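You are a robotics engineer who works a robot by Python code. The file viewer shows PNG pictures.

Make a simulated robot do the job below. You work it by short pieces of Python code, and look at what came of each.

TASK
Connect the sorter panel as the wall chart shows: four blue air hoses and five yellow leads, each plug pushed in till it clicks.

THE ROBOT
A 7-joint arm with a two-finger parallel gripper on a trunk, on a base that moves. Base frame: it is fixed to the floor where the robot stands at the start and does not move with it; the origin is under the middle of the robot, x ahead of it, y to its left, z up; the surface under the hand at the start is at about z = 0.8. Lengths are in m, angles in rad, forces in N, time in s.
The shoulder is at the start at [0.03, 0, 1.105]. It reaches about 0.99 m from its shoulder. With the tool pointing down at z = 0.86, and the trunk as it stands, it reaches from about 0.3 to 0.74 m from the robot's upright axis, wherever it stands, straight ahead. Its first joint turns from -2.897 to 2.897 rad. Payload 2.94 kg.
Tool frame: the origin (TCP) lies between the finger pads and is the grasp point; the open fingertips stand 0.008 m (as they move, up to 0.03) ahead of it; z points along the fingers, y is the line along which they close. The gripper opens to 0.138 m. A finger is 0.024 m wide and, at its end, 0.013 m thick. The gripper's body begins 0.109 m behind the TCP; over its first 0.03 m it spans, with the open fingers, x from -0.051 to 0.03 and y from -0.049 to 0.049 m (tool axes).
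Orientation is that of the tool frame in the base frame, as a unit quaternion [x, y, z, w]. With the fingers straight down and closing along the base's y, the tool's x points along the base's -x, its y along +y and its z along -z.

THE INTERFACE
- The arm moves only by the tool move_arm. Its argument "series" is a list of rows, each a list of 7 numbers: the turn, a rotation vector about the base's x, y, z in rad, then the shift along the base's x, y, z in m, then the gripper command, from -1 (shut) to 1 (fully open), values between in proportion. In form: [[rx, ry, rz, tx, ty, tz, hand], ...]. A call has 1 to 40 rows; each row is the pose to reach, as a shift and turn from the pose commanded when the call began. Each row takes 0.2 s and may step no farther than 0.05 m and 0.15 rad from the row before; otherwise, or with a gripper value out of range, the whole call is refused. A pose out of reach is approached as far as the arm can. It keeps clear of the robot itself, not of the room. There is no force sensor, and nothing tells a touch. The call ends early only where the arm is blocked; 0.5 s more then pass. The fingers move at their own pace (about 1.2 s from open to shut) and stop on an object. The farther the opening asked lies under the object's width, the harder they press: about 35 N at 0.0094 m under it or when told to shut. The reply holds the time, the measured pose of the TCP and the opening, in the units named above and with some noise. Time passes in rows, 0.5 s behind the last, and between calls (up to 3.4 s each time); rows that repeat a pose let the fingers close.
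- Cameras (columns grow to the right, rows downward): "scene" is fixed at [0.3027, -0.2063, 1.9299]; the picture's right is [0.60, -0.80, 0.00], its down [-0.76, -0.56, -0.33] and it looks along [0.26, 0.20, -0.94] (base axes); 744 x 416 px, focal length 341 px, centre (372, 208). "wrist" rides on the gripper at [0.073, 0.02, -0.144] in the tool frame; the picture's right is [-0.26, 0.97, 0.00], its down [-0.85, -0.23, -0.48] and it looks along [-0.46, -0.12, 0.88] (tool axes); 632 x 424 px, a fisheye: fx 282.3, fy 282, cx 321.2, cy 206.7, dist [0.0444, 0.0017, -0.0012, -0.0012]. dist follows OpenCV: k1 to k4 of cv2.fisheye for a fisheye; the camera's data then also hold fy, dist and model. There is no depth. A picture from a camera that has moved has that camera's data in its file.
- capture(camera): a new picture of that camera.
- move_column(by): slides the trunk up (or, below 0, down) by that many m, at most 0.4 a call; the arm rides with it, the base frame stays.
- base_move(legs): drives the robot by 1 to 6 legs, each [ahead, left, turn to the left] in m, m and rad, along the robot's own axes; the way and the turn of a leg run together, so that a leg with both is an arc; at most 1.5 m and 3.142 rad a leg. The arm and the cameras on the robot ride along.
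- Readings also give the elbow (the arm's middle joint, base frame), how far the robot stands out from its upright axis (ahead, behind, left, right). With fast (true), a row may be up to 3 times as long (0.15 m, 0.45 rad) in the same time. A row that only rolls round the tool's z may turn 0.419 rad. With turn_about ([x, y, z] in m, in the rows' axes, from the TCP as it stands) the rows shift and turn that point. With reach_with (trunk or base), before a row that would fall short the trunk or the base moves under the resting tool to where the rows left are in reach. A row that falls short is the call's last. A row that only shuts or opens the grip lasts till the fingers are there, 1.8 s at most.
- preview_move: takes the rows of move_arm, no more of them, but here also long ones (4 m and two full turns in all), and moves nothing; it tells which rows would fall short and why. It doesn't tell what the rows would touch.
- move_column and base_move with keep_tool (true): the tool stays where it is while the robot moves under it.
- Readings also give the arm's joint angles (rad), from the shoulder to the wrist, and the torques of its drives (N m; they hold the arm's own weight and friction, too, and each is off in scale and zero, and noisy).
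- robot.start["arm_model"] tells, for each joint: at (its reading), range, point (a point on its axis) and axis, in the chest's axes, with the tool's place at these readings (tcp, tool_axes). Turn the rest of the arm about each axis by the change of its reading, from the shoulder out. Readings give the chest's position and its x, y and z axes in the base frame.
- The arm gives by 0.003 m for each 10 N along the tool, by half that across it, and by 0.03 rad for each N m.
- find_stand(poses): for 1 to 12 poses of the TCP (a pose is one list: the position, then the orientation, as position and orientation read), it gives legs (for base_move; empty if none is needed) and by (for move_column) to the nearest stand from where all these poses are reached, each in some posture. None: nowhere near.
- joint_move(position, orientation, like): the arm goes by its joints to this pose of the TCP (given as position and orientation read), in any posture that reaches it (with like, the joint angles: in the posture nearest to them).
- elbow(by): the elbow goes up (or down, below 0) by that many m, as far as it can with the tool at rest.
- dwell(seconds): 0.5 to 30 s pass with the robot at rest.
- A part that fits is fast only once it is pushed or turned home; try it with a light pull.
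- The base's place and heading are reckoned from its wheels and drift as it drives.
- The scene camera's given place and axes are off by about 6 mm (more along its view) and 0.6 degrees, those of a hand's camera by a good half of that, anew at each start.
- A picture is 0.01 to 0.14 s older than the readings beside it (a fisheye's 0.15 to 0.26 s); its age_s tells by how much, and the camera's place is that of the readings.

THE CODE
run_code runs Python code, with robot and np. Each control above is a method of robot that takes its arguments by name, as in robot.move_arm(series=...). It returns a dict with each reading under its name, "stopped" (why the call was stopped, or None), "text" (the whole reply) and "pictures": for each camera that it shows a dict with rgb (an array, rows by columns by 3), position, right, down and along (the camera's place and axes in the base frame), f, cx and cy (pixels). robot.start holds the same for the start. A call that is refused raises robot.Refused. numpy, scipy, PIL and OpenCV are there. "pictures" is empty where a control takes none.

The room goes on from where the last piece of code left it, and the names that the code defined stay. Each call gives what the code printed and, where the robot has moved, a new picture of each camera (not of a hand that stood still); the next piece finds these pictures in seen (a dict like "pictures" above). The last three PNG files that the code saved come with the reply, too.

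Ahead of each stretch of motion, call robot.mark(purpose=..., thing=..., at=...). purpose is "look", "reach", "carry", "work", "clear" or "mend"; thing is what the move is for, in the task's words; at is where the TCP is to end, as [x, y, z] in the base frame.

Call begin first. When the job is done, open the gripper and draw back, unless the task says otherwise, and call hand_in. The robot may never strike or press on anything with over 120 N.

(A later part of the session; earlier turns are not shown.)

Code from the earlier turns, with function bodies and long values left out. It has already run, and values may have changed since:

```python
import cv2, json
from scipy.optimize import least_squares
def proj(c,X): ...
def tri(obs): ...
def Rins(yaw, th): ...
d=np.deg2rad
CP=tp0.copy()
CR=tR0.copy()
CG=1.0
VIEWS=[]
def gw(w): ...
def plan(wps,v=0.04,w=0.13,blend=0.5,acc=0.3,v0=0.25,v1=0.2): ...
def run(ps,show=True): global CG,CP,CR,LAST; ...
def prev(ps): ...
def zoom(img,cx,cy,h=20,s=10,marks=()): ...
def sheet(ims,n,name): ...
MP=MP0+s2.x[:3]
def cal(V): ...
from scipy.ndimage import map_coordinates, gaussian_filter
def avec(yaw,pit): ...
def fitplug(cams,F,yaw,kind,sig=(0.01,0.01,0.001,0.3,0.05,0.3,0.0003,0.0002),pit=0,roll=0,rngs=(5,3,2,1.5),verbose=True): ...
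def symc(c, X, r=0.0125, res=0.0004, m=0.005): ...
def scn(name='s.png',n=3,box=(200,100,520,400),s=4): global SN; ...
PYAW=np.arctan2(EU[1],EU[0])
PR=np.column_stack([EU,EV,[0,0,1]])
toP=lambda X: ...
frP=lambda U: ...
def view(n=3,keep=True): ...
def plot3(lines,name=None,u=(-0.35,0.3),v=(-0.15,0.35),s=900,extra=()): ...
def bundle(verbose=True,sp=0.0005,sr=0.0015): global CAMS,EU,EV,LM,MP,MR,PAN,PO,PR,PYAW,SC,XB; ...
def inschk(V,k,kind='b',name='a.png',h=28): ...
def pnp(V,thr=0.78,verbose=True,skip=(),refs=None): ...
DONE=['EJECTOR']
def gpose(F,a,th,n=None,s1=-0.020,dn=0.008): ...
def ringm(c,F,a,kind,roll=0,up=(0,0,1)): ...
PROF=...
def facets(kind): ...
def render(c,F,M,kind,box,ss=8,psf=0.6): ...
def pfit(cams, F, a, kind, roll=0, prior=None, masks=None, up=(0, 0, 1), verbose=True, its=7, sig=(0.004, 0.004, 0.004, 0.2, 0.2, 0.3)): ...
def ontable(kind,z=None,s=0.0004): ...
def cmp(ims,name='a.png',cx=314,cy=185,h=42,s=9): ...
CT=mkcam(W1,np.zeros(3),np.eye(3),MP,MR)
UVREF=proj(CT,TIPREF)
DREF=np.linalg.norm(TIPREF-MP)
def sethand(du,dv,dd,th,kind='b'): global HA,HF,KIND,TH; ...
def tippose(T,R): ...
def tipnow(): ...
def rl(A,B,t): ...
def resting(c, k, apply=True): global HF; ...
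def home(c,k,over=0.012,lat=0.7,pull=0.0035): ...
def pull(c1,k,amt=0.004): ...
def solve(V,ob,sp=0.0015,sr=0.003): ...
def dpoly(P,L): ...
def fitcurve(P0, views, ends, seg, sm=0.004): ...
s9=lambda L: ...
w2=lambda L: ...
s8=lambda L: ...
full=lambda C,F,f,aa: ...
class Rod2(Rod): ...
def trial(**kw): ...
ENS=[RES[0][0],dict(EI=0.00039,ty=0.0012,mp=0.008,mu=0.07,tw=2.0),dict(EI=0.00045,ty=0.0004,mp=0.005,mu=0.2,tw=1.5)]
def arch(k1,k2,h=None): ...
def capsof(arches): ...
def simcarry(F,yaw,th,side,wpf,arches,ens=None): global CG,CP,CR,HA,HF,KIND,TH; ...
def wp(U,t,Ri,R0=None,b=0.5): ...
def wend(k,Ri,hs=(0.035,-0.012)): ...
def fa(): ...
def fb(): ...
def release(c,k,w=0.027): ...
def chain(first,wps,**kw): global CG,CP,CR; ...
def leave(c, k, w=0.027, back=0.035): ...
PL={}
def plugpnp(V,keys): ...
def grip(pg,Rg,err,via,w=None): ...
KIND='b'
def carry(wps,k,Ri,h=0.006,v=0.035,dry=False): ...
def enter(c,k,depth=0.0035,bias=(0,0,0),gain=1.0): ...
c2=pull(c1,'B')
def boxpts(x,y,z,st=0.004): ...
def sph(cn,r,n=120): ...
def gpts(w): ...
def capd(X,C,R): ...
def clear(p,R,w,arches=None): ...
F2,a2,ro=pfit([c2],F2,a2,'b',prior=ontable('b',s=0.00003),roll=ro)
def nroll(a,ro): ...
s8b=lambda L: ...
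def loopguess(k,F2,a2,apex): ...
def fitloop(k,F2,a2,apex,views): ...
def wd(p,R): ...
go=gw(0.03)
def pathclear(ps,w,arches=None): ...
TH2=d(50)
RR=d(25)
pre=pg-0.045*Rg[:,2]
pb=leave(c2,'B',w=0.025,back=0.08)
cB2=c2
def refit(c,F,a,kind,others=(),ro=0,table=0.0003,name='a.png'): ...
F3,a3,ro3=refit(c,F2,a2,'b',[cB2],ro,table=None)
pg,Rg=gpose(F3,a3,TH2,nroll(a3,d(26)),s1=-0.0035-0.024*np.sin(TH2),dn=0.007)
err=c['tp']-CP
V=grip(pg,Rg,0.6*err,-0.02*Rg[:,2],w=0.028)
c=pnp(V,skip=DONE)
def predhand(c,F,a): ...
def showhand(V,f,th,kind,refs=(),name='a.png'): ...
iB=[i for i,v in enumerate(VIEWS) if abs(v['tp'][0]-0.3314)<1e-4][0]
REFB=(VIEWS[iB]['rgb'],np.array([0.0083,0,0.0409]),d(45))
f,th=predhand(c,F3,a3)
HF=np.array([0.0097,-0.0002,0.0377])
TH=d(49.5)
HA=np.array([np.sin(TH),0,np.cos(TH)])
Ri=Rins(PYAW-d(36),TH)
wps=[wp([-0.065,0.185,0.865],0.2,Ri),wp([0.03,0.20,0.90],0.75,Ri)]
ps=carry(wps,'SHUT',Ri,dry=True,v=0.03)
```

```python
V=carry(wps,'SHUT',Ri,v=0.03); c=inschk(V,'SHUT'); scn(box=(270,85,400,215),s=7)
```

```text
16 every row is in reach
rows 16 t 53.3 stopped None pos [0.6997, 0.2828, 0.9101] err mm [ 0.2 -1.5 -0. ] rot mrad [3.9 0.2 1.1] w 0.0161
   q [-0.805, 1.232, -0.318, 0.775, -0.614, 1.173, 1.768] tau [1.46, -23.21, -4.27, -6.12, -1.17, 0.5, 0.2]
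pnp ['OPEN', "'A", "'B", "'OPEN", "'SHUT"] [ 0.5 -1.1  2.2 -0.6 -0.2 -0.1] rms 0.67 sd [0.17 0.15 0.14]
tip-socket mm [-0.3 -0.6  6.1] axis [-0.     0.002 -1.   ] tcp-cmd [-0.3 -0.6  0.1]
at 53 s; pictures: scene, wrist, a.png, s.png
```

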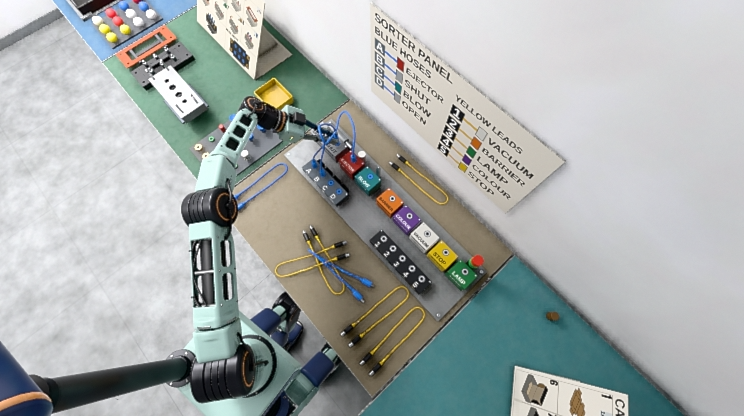

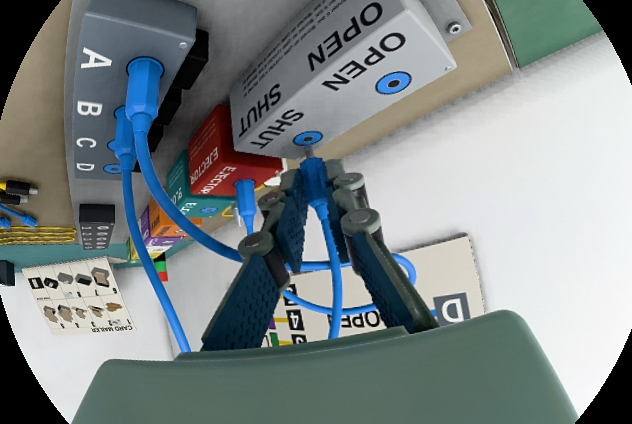

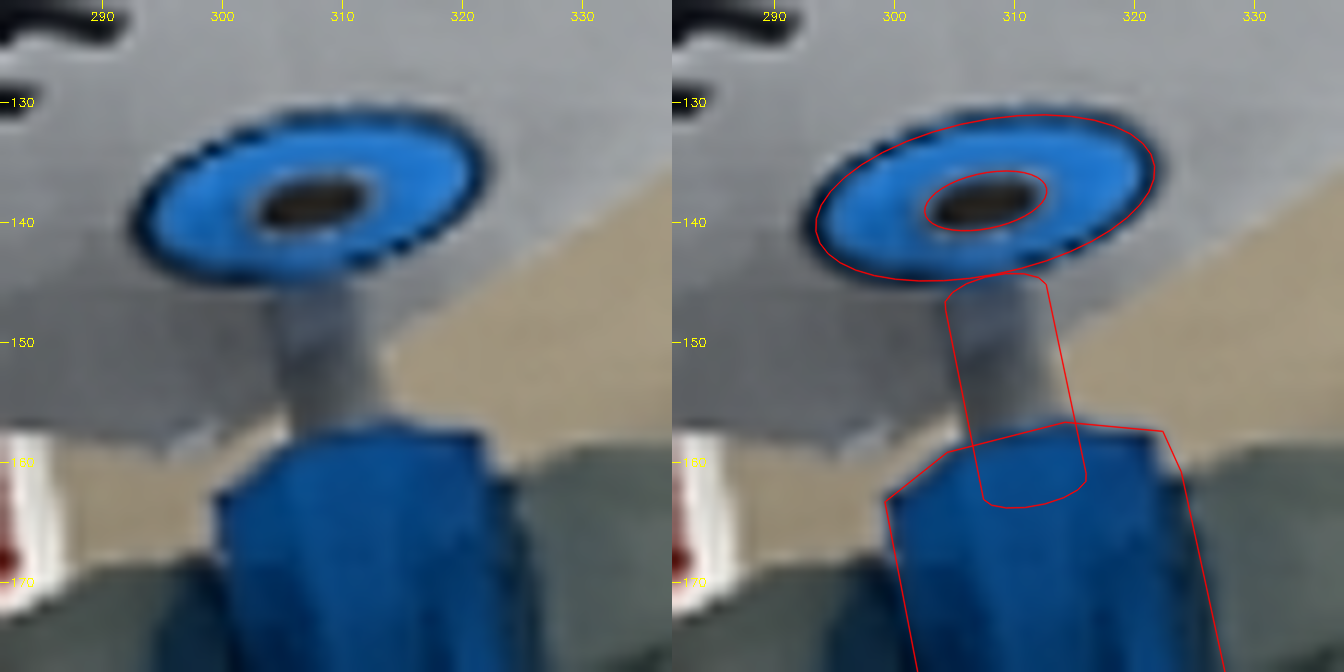

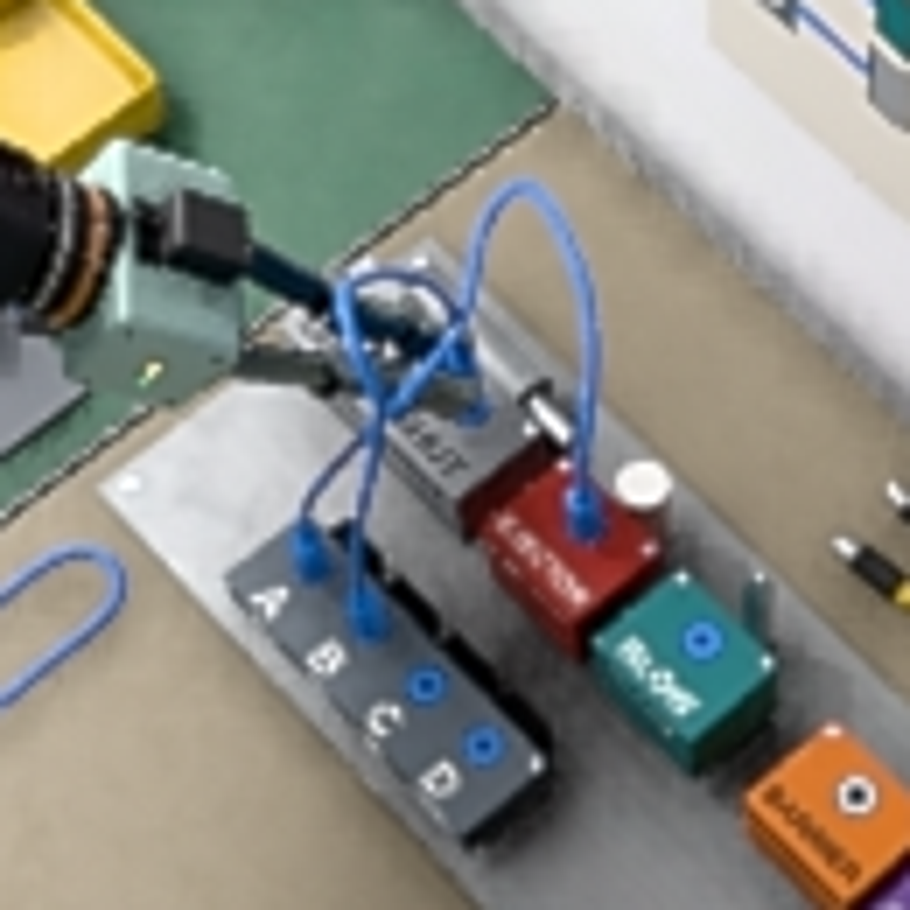

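```python
HF[1]-=0.0003
c=enter(c,'SHUT')
```

```text
off [-0.5 -0.8  6.1]
rows 4 t 54.5 stopped None pos [0.6998, 0.2849, 0.9014] err mm [-0.2 -0.2  0.8] rot mrad [-0.6 -3.7  1.2] w 0.0161
   q [-0.805, 1.253, -0.319, 0.761, -0.616, 1.171, 1.777] tau [0.7, -21.08, -3.52, -4.96, -0.51, 0.33, 0.2]
pnp ['OPEN', "'A", "'B", "'OPEN", "'SHUT"] [-0.2  0.1  2.4 -0.6  1.6  0.6] rms 0.77 sd [0.17 0.16 0.14]
tip-socket mm [ 0.1  0.1 -2.1] axis [ 0.002 -0.001 -1.   ] tcp-cmd [-0.3 -0.4  1.4]
at 54 s; pictures: scene, wrist, a.png
```

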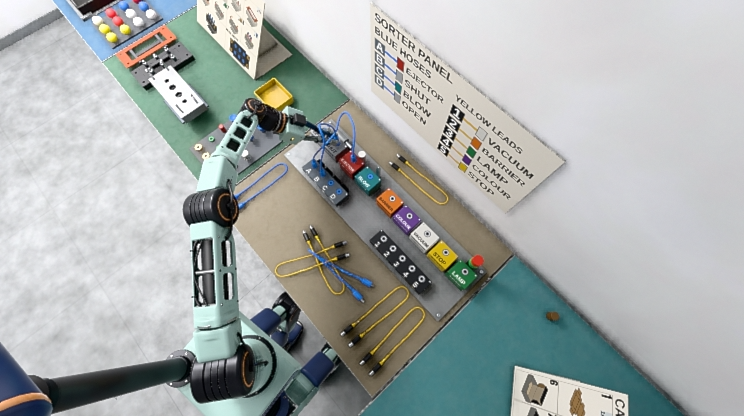

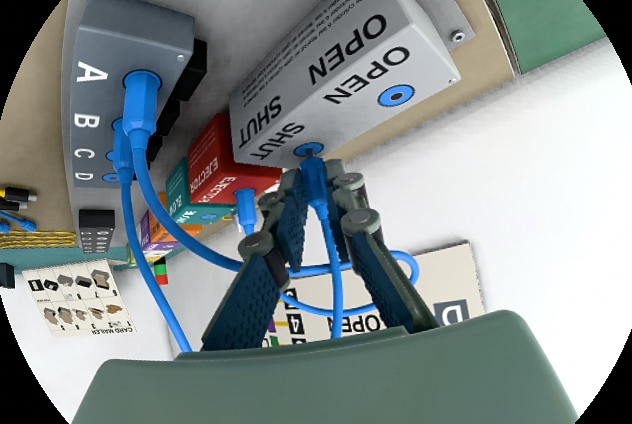

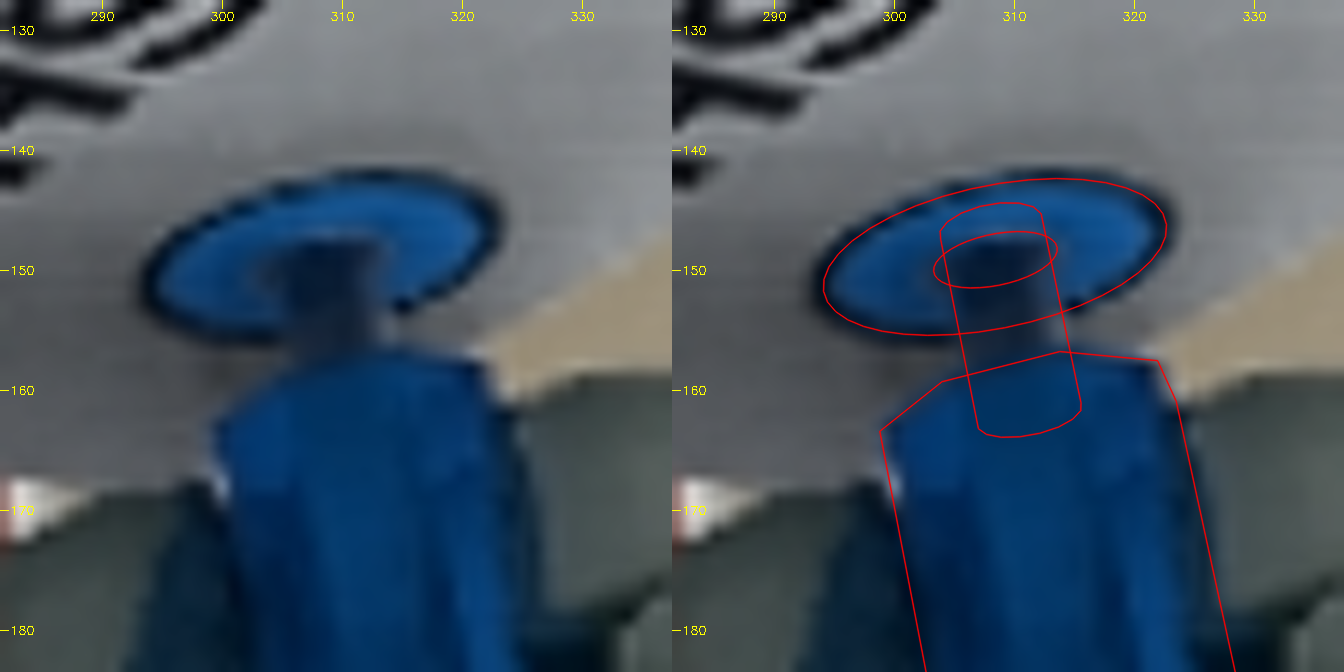

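```python
c1=home(c,'SHUT'); c2=pull(c1,'SHUT'); scn(box=(200,85,460,385),s=4)
```

```text
rows 6 t 55.9 stopped None pos [0.6996, 0.2848, 0.8931] err mm [-0.4 -0.2 13. ] rot mrad [ -5.1 -16.3  -0.6] w 0.0161
   q [-0.808, 1.279, -0.328, 0.749, -0.621, 1.166, 1.798] tau [0.88, -10.61, 0.18, -0.44, 2.25, -1.04, 0.19]
pressed: face-socket mm [0.1 0.1 0.2] tcp-cmd [-0.5 -0.2 12. ]
rows 3 t 56.7 stopped None pos [0.7013, 0.2842, 0.8931] err mm [ 1.3 -0.8 -2.9] rot mrad [2.2 2.9 1.7] w 0.0161
   q [-0.805, 1.262, -0.321, 0.763, -0.611, 1.162, 1.782] tau [0.47, -26.86, -4.64, -6.88, -1.64, 0.82, 0.1]
pulled: face-socket mm [ 0.3 -0.1 -0.2] tcp-cmd [ 0.1 -0.7 -4.1]
at 57 s; pictures: scene, wrist, a.png, s.png
```

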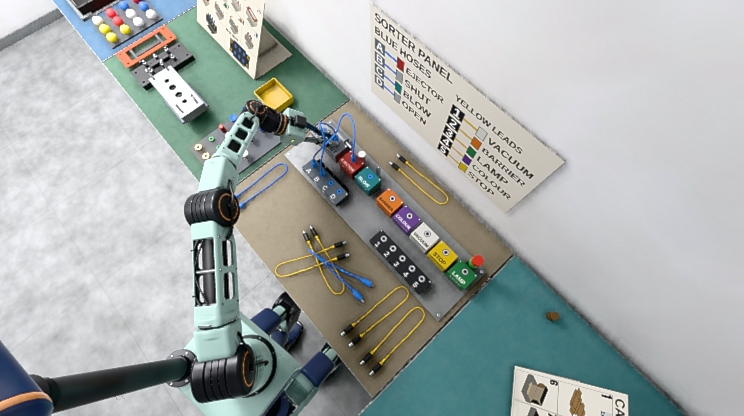

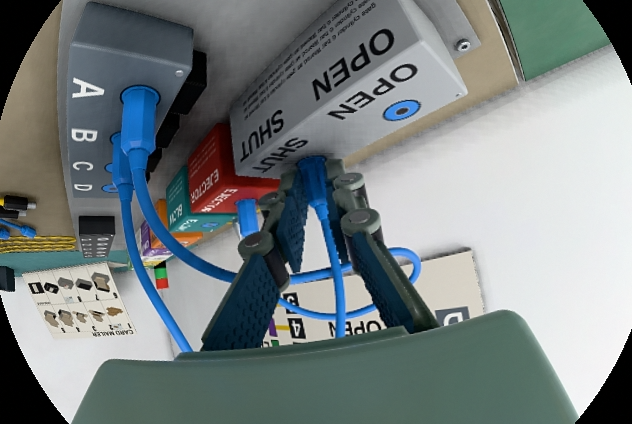

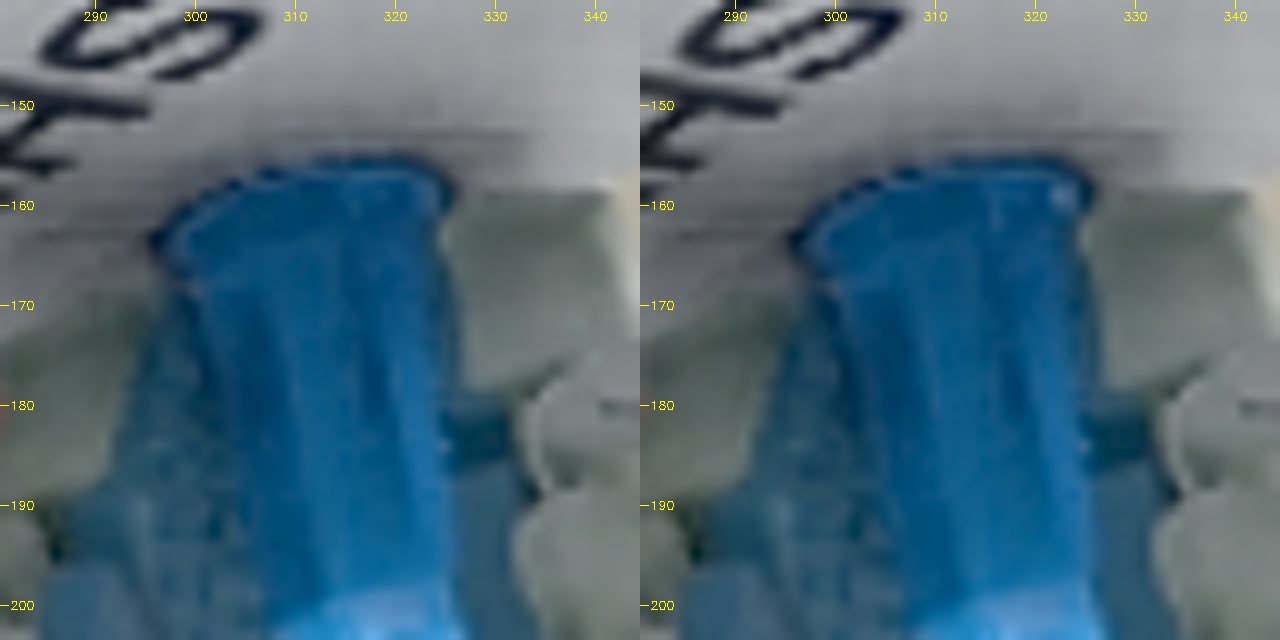

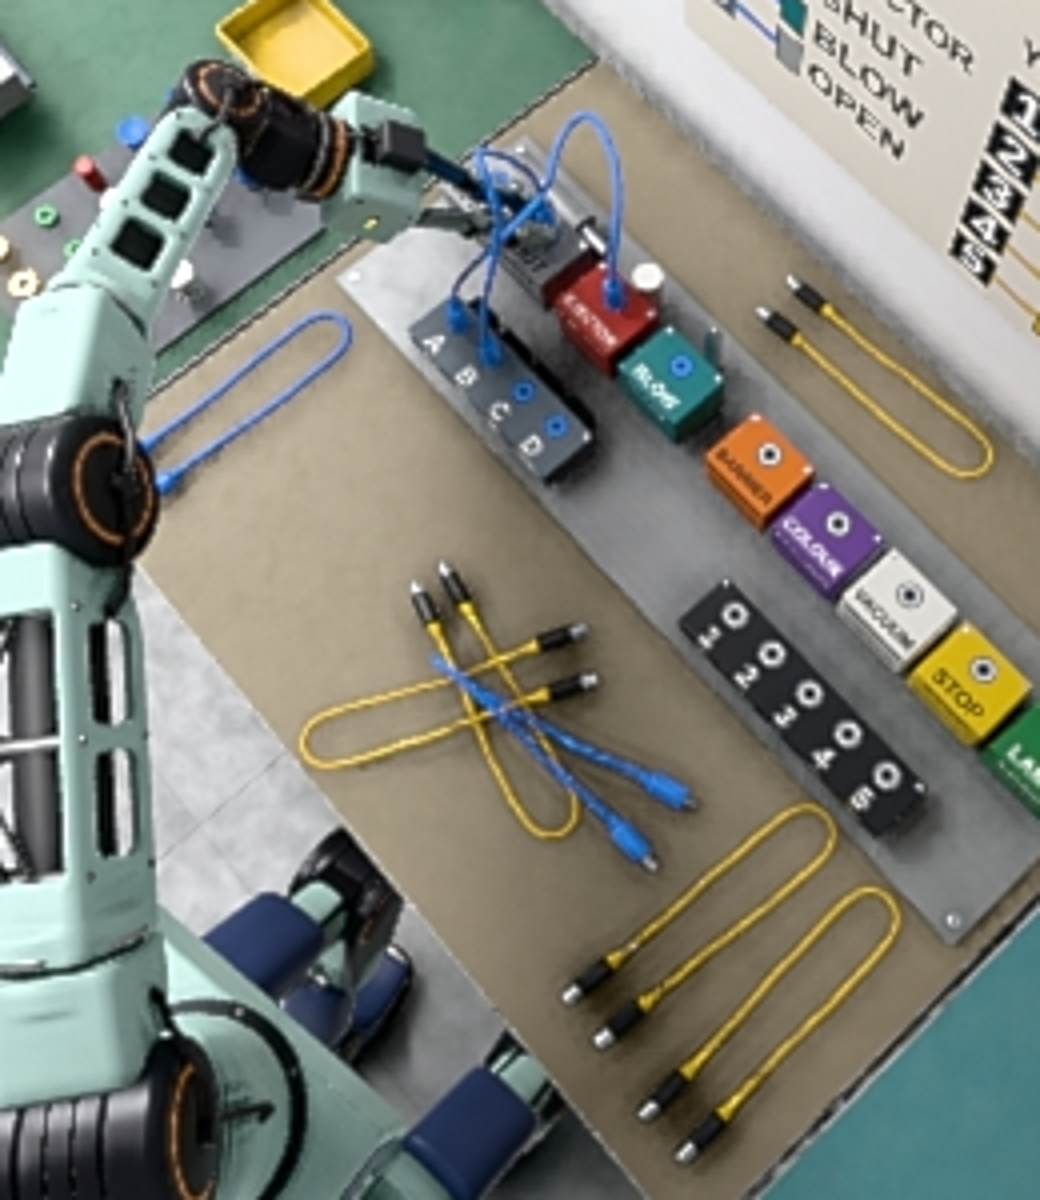

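```python
DONE.append('SHUT')
s4=lambda L:[(200+(u+.5)/4-.5,85+(v+.5)/4-.5) for u,v in L]
def fitarch(k1,k2,apex,views):
    from scipy.interpolate import CubicSpline
    A=LM[k1]+[0,0,0.03]; B=LM[k2]+[0,0,0.03]; G=CubicSpline([0,.12,.5,.88,1],[A,A+[0,0,0.05],apex,B+[0,0,0.05],B])(np.linspace(0,1,21))
    C=fitcurve(G,views,{0:(A,0.0005),1:(A+[0,0,0.021],0.002),20:(B,0.0005),19:(B+[0,0,0.021],0.002)},0.0212); return np.vstack([LM[k1],C,LM[k2]])
aAE=fitarch('A','EJECTOR',frP([0.15,0.11,0.98]),[(c2,[(138,160),(150,200),(180,245),(230,275),(300,276),(370,255),(405,250),(417,268),(405,292),(370,310),(320,313),(280,300)]),(SC,s4([(457,290),(475,262),(510,228),(545,192),(562,140),(585,118),(608,140),(620,200),(616,270)]))])
aBS=fitarch('B','SHUT',frP([0.05,0.14,1.03]),[(c2,[(128,210),(135,250),(160,305),(185,348),(330,240),(337,290),(340,335)]),(SC,s4([(488,320),(492,280),(498,235),(490,190),(480,155),(500,153),(525,170),(540,195)]))])
AR=[aAE,aBS]
def fc():
    Ri=Rins(PYAW+d(12),TH); return [wp([-0.32,0.2,0.87],0.1,Ri),wp([-0.24,0.03,0.89],0.45,Ri),wp([-0.09,0.035,0.90],0.9,Ri)]+wend('C',Ri)
def capsof(arches,r=0.004):
    C=[];R=[]
    for a in arches:
        for i in range(len(a)-1): C.append([a[i],a[i+1]]); R.append(0.0085 if i in(0,len(a)-2) and np.linalg.norm(a[i]-a[i+1])>0.028 else r)
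    return np.array(C).reshape(-1,2,3),np.array(R)
def simcarry(F,yaw,th,side,wpf,arches,ens=None,pit=0):
    global CP,CR,CG,HF,HA,TH,KIND
    sv=(CP,CR,CG,HF,HA,TH); out=[]
    try:
        CP,CR=gpose(F,avec(yaw,pit),th,dn=0.0065); CG=-1; TH=th; HA=np.array([np.sin(th),0,np.cos(th)]); HF=CR.T@(np.asarray(F)-CP)
        ps=[(CP,CR,-1)]+plan(wpf())
        for kw in (ens or ENS):
            rd=Rod2(side,**kw); rd.caps,rd.capr=capsof(arches,0.009); rd.drive(ps,HF,HA,settle=40,ds=0.003); out.append(rd.line()); print('  free',toP(rd.free()[0]).round(3),(rd.free()[1]@PR).round(2))
    finally: CP,CR,CG,HF,HA,TH=sv
    return out
ENS=[dict(EI=0.00042,ty=0.00015,mp=0.004,mu=0.04,tw=3.0),dict(EI=0.00038,ty=0.00017,mp=0.0015,mu=0.09,tw=3.0),dict(EI=0.00047,ty=0.0004,mp=0.005,mu=0.15,tw=1.5)]
sheet([plot3(simcarry(PL['b1L'][0],d(169.5),d(45),-1,fc,AR),extra=AR),plot3(simcarry(PL['b1R'][0],d(169.5),d(45),1,fc,AR),extra=AR)],2,'a.png')
```

```text
cost 29.1 len 0.4317494440812547
cost 25.4 len 0.4199297471127111
  free [-0.085  0.029  0.807] [-0.75  0.48 -0.45]
  free [-0.06  -0.148  0.808] [-0.14 -0.99  0.03]
  free [-0.077  0.022  0.807] [-0.75  0.41 -0.52]
  free [-0.124  0.052  0.806] [-0.92 -0.18 -0.35]
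  free [-0.126  0.007  0.807] [-0.85 -0.43 -0.32]
  free [-0.09   0.049  0.807] [-0.86 -0.25 -0.45]
at 57 s; pictures: a.png
```

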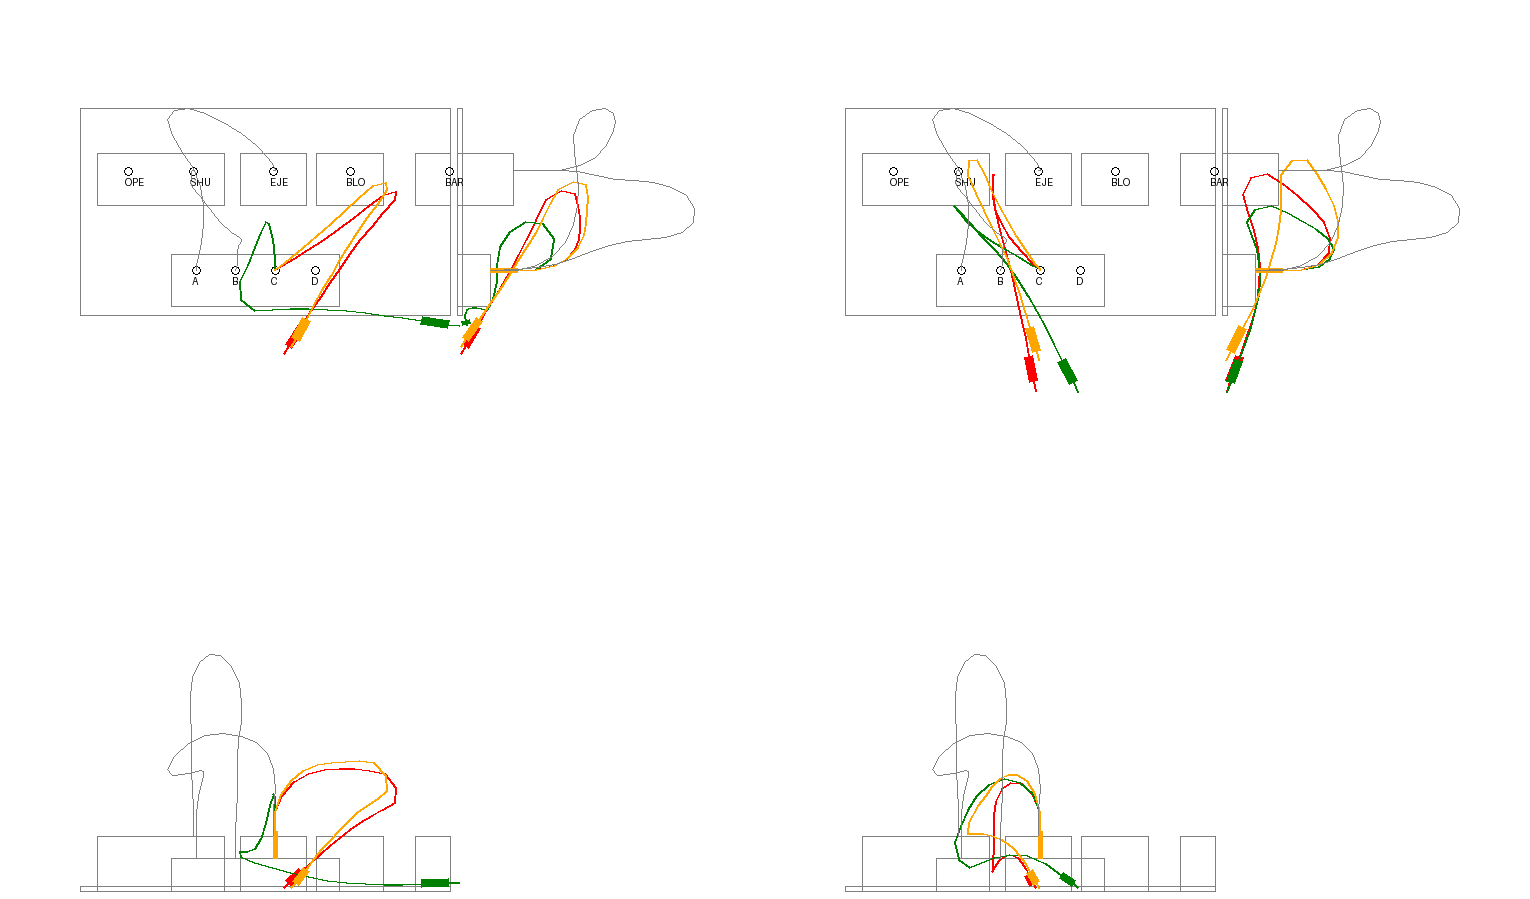

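```python
F1,a1,_=PL['b1L']; pg,Rg=gpose(F1,a1,d(45),s1=-0.021,dn=0.007); pre=pg+[0,0,0.04]; go=gw(0.028)
p0=CP+[0,0,(c2['tp']-CP)[2]]; pb=p0-0.06*CR[:,2]
wps=[(pb,CR,go),(np.array([0.53,0.39,0.935]),rl(CR,Rg,0.45),go),(pre+[0.015,-0.003,0.045],rl(CR,Rg,0.92),go),(pre,Rg,go)]
ps=chain([(p0,CR,go)],wps); pathclear(ps[1:],0.028); print(prev(ps),clear(pg,Rg,0.028))
if max(wd(p,R) for p,R,_ in ps)<0.703:
    leave(c2,'SHUT'); robot.mark(purpose='reach',thing='third blue air hose plug',at=pg.tolist()); run(plan(wps)); V=view(); c=plugpnp(V,['b1L'])
    F,a,ro=refit(c,F1,a1,'b')
```

```text
min clear [finger-box, body-box, plugs, cables] [ 24.3 112.   16.8   3.1] at [ 0 16  0  0] of 17 max reach 0.683
every row is in reach [  1.3  72.  120.  115.4]
rows 18 t 61.6 stopped None pos [0.3599, 0.4416, 0.8695] err mm [-0.5 -0.8 -0.2] rot mrad [ 0.1 -5.4  1. ] w 0.0276
   q [-0.456, 1.201, 0.463, 0.972, 0.176, 1.517, 0.881] tau [1.37, -21.84, 2.86, -4.06, 1.0, 1.05, 0.1]
plug pnp [-0.7 -1.6  0.2 -0.2  0.2  0.1] res [-0. -0.] tcp-cmd [-0.2 -1.5  1.6]
shift by edges [-0.9 -0.5 -1.6]
F [0.3285 0.4485 0.8084] tip [0.3167 0.4508 0.8083] yaw 169.2 pit -0.9 roll -2.0 sd [0.16 0.07 0.26] [0.7 0.2 0.6] res 5.6
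at 62 s; pictures: scene, wrist, a.png
```

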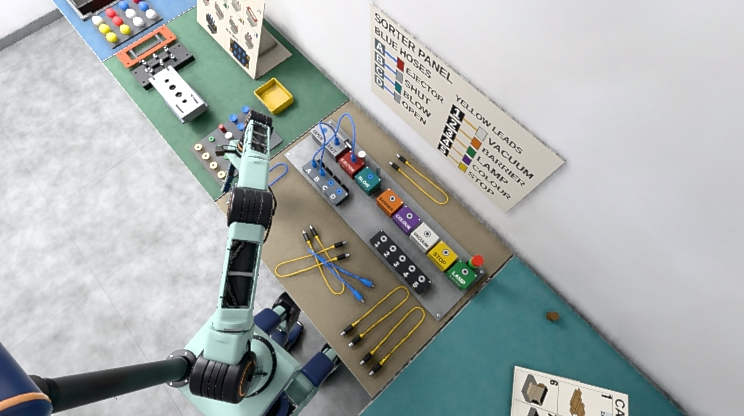

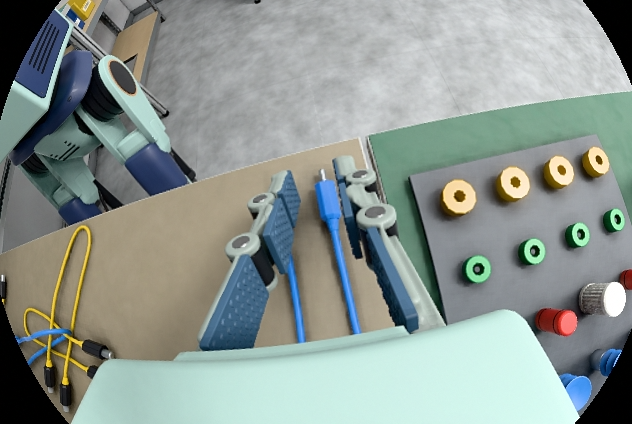

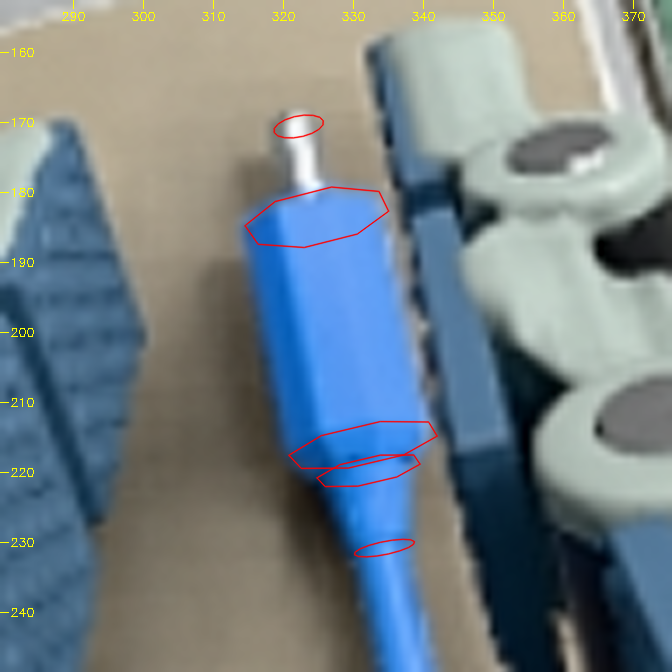

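```python
V=grip(pg,Rg,np.array([-0.0002,-0.001,0.0003]),[0,0,0.02]); c=cal(V); print('cam',(c['tp']-CP)*1e3)
f,th=predhand(c,F1,a1); showhand(V,f,th,'b',[REFB])
def handalign(im,ref,box=(297,140,326,226)):
    # similarity between the held plug here and in a reference picture
    x0,y0,x1,y1=box; m=np.zeros(im.shape[:2],np.uint8); cv2.fillPoly(m,[np.array([(304,142),(315,142),(317,153),(323,155),(324,200),(327,224),(316,224),(310,211),(304,205),(298,160),(304,154)])],1); ys,xs=np.nonzero(m)
    def prep(a): g=np.log(a.astype(float)+20); return g-gaussian_filter(g,(2.5,2.5,0))
    A=prep(ref)[ys,xs]; B=prep(im); cx,cy=311,151
    def f(x):
        X=cx+x[0]+(1+x[2])*(xs-cx)+x[4]*(ys-cy); Y=cy+x[1]+(1+x[3])*(ys-cy)
        return (np.stack([map_coordinates(B[...,k],[Y,X],order=1) for k in range(3)],1)*x[5]-A).ravel()
    s=least_squares(f,[0,0,0,0,0,1],loss='soft_l1',f_scale=0.03,x_scale=[1,1,.02,.02,.02,1],diff_step=None); print('du,dv,sx,sy,shear,gain',s.x.round(3)); return s.x
handalign(V['rgb'],REFB[0]);
```

```text
rows 7 t 63.6 stopped None pos [0.3609, 0.4422, 0.828] err mm [ 0.3 -1.2 -1.4] rot mrad [-1.5 -2.6  1.6] w 0.0159
   q [-0.469, 1.281, 0.447, 0.93, 0.166, 1.489, 0.852] tau [0.91, -21.28, 2.62, -3.78, 0.89, 0.56, 0.1]
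cam [ 0.1162 -1.5593 -0.6423]
F in tool [0.0089 0.0005 0.0382] theta 45.2 ay 0.000
du,dv [-1.2 -3.6] dd -3.0
du,dv,sx,sy,shear,gain [-1.039  0.202  0.02   0.001  0.02   0.998]
at 64 s; pictures: scene, wrist, a.png
```

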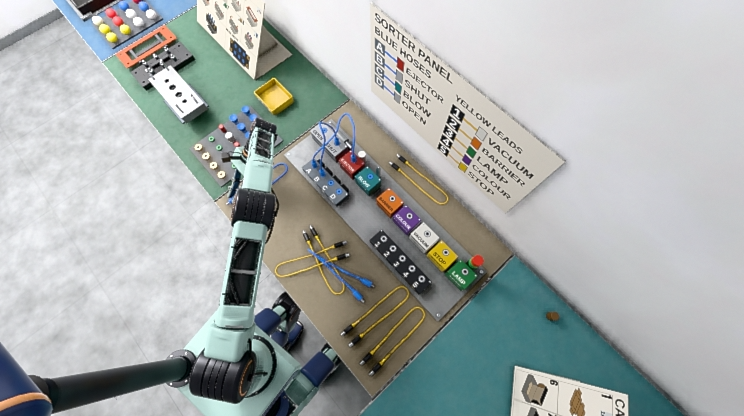

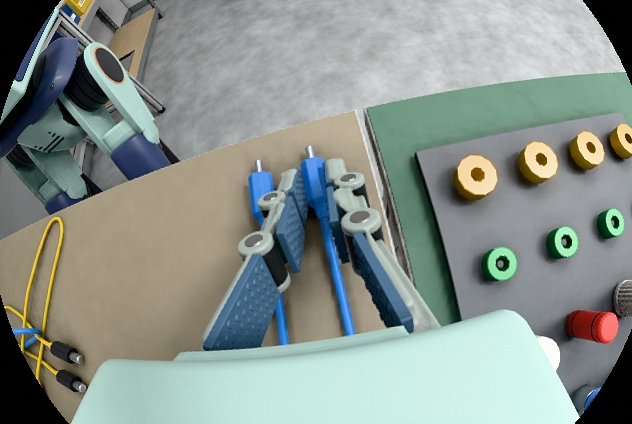

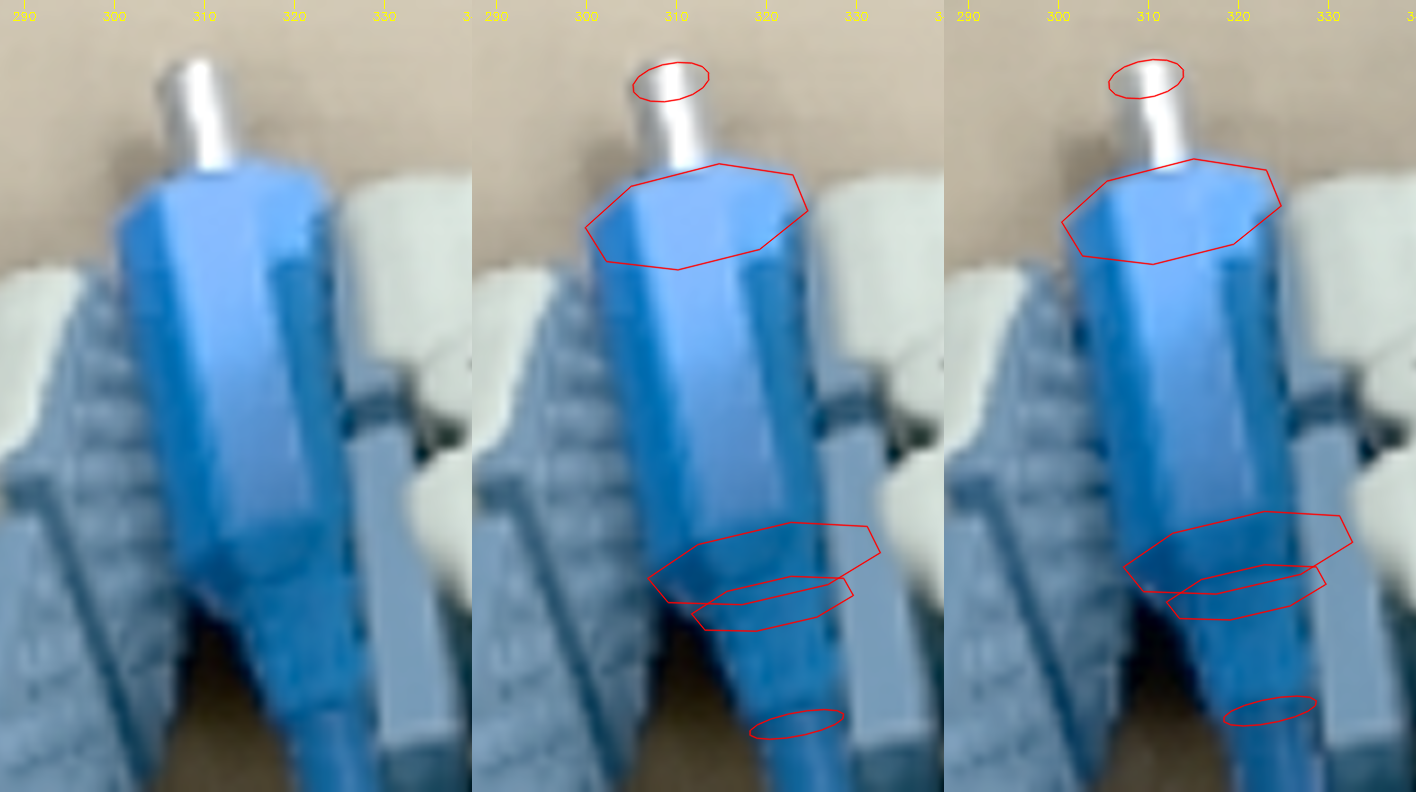

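```python
def mark3(X,cams,r=0.008,n=3):
    X=np.array(X,float)
    for _ in range(n):
        ob=[(q,proj(q,symc(q,X,r=r,m=0.005)[0])) for q in cams]; X,res=tri(ob)
    print(X,res); return X
cB1=plugpnp(VIEWS[iB],['b2L','b1R','b1L'])
G1=mark3([0.44,0.531,0.812],[CAMS[0],CAMS[1]]); G2=mark3([0.449,0.58,0.812],[CAMS[0],CAMS[1]])
ob=[]
for G in (G1,G2):
    X,e=symc(c,G,r=0.008); print(e); ob.append((G,proj(c,X),0.4))
F,a,kind=PL['b1R']; f_,a_,_=pfit([c],F,a,kind,sig=(0.004,0.004,0.0001,0.01,0.01,0.1),verbose=False); ob.append((F,proj(c,f_),0.3))
cc,s=solve(V,ob,0.001,0.002); print((s.x*1e3).round(1),s.fun[:-6].round(1)); f,th=predhand(cc,F1,a1)
t=f+0.012*np.array([np.sin(th),0,np.cos(th)]); print((np.linalg.norm(t-MP)-DREF)*1e3)
```

```text
plug pnp [-0.3  0.3  0.5  0.5 -0.1  0.8] res [ 0.   0.1 -0.  -0.   0.  -0.1] tcp-cmd [ 1.1 -1.   0.8]
[0.438  0.5272 0.8181] [array([0., 0.]), array([-0. , -0.1])]
[0.4472 0.5764 0.818 ] [array([0. , 0.1]), array([-0. , -0.1])]
0.896972229566901
0.8682497220181479
[ 0.3 -0.9  0.5  0.1 -0.2  2.3] [ 0.3 -0.  -0.1 -0.4 -0.3  0.4]
F in tool [0.0088 0.0014 0.0389] theta 45.2 ay 0.002
-2.3220939862536314
at 64 s; pictures: none, as the robot has not moved
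```

```python
sethand(-1.6,-3.8,-0.0023,d(45.2))
Ri=Rins(PYAW+d(12),TH)
wps=[wp([-0.32,0.215,0.865],0.08,Ri),wp([-0.26,0.045,0.885],0.4,Ri),wp([-0.09,0.038,0.895],0.9,Ri)]
ps=carry(wps,'C',Ri,dry=True); pathclear(ps[1:],0.016)
V=carry(wps,'C',Ri); c=inschk(V,'C'); scn(box=(270,85,420,235),s=6)
```

```text
HF [ 0.0089 -0.0003  0.0389] tip [ 0.0174 -0.0003  0.0474]
21 every row is in reach
min clear [finger-box, body-box, plugs, cables] [ 23.2 102.2  15.1  16.3] at [19  0 19 15] of 20 max reach 0.646
21 every row is in reach
rows 21 t 68.5 stopped None pos [0.5688, 0.1975, 0.8863] err mm [ 0.3 -1.1 -0.6] rot mrad [-1.4  3.  -4.8] w 0.0155
   q [-0.496, 0.583, 0.019, 2.15, -2.285, 0.468, 2.693] tau [0.56, -15.53, -1.51, -3.97, -0.25, 1.3, 0.15]
pnp ['D', '1', "'A", "'B", "'C"] [-0.9 -0.2 -0.2 -0.1  0.2 -0.1] rms 0.31 sd [0.21 0.09 0.13]
tip-socket mm [-0.4 -1.1  4.5] axis [-0.    -0.002 -1.   ] tcp-cmd [-0.4 -0.9 -1.5]
at 68 s; pictures: scene, wrist, a.png, s.png
```

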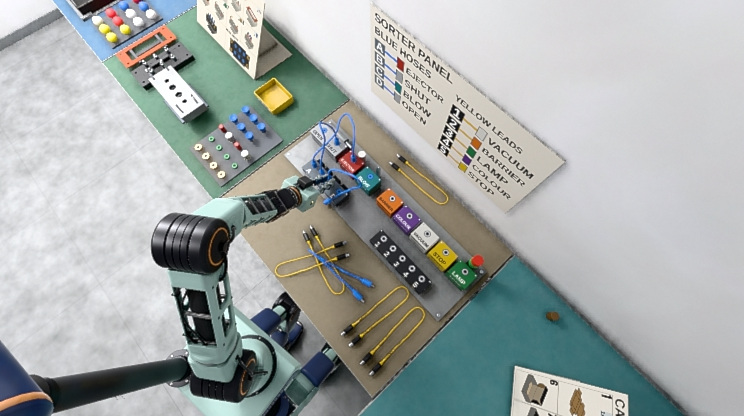

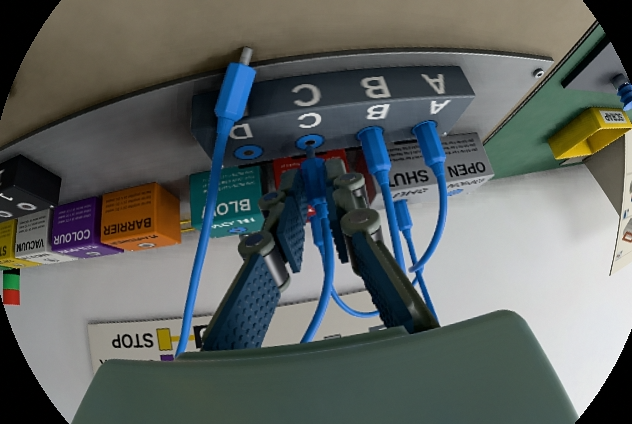

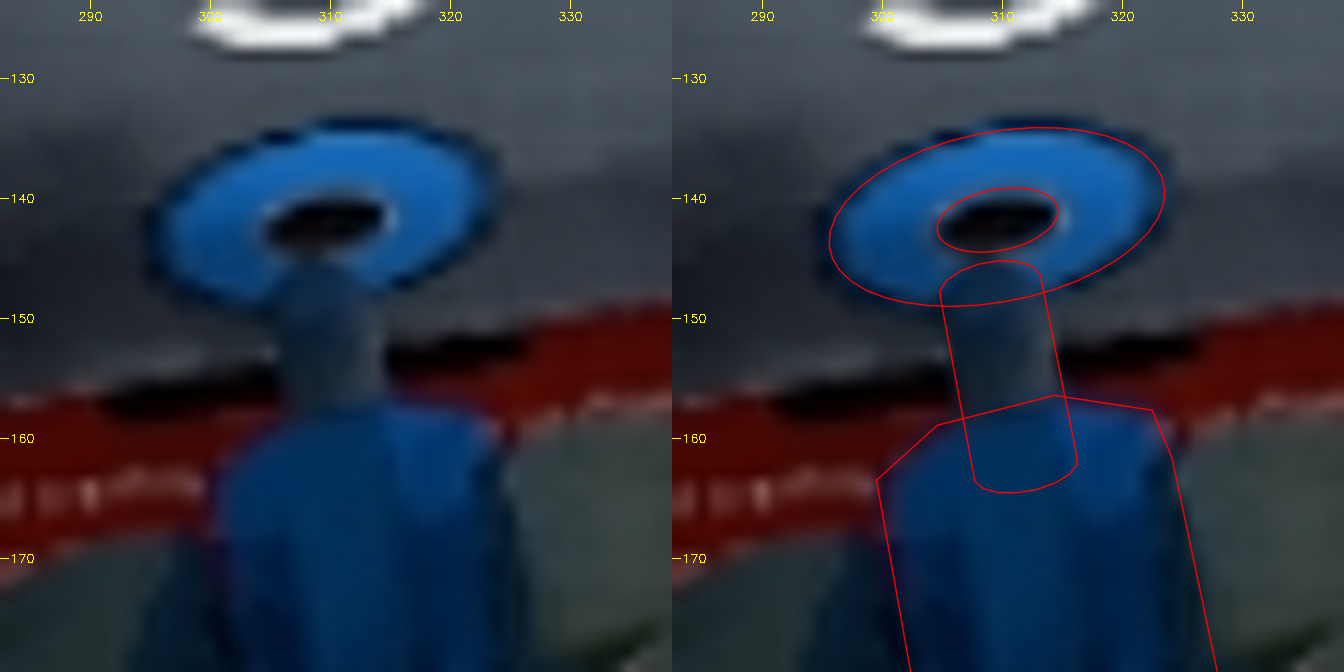

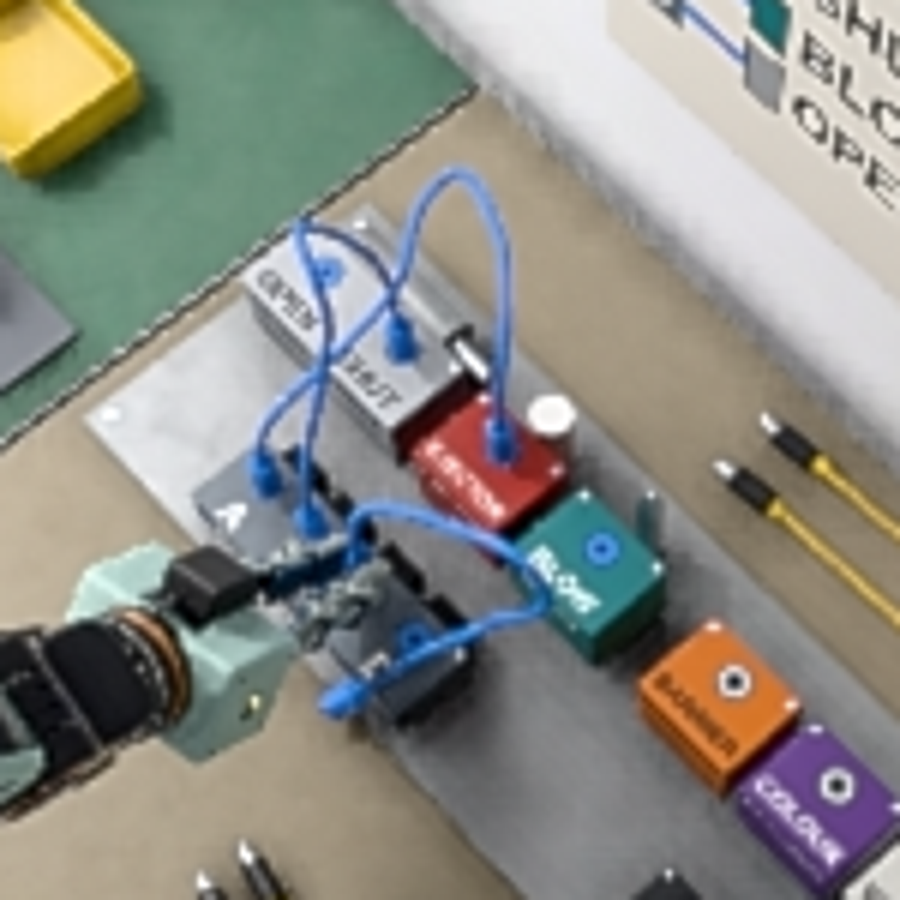

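```python
c=enter(c,'C')
```

```text
off [-0.4 -1.1  4.5]
rows 4 t 69.6 stopped None pos [0.5687, 0.2005, 0.8802] err mm [-0.2  0.8  1.3] rot mrad [-1.4  0.4 -4.8] w 0.0155
   q [-0.489, 0.604, 0.03, 2.149, -2.3, 0.489, 2.71] tau [0.94, -14.46, -0.8, -2.88, -0.2, 0.99, 0.16]
pnp ['D'] [ 0.3 -0.3  2.5 -0.3 -0.2  0.1] rms 0.10 sd [0.85 0.35 0.52]
tip-socket mm [ 0.1 -0.  -1.4] axis [ 0.003 -0.003 -1.   ] tcp-cmd [-0.4 -0.9  0.5]
at 70 s; pictures: scene, wrist, a.png
```

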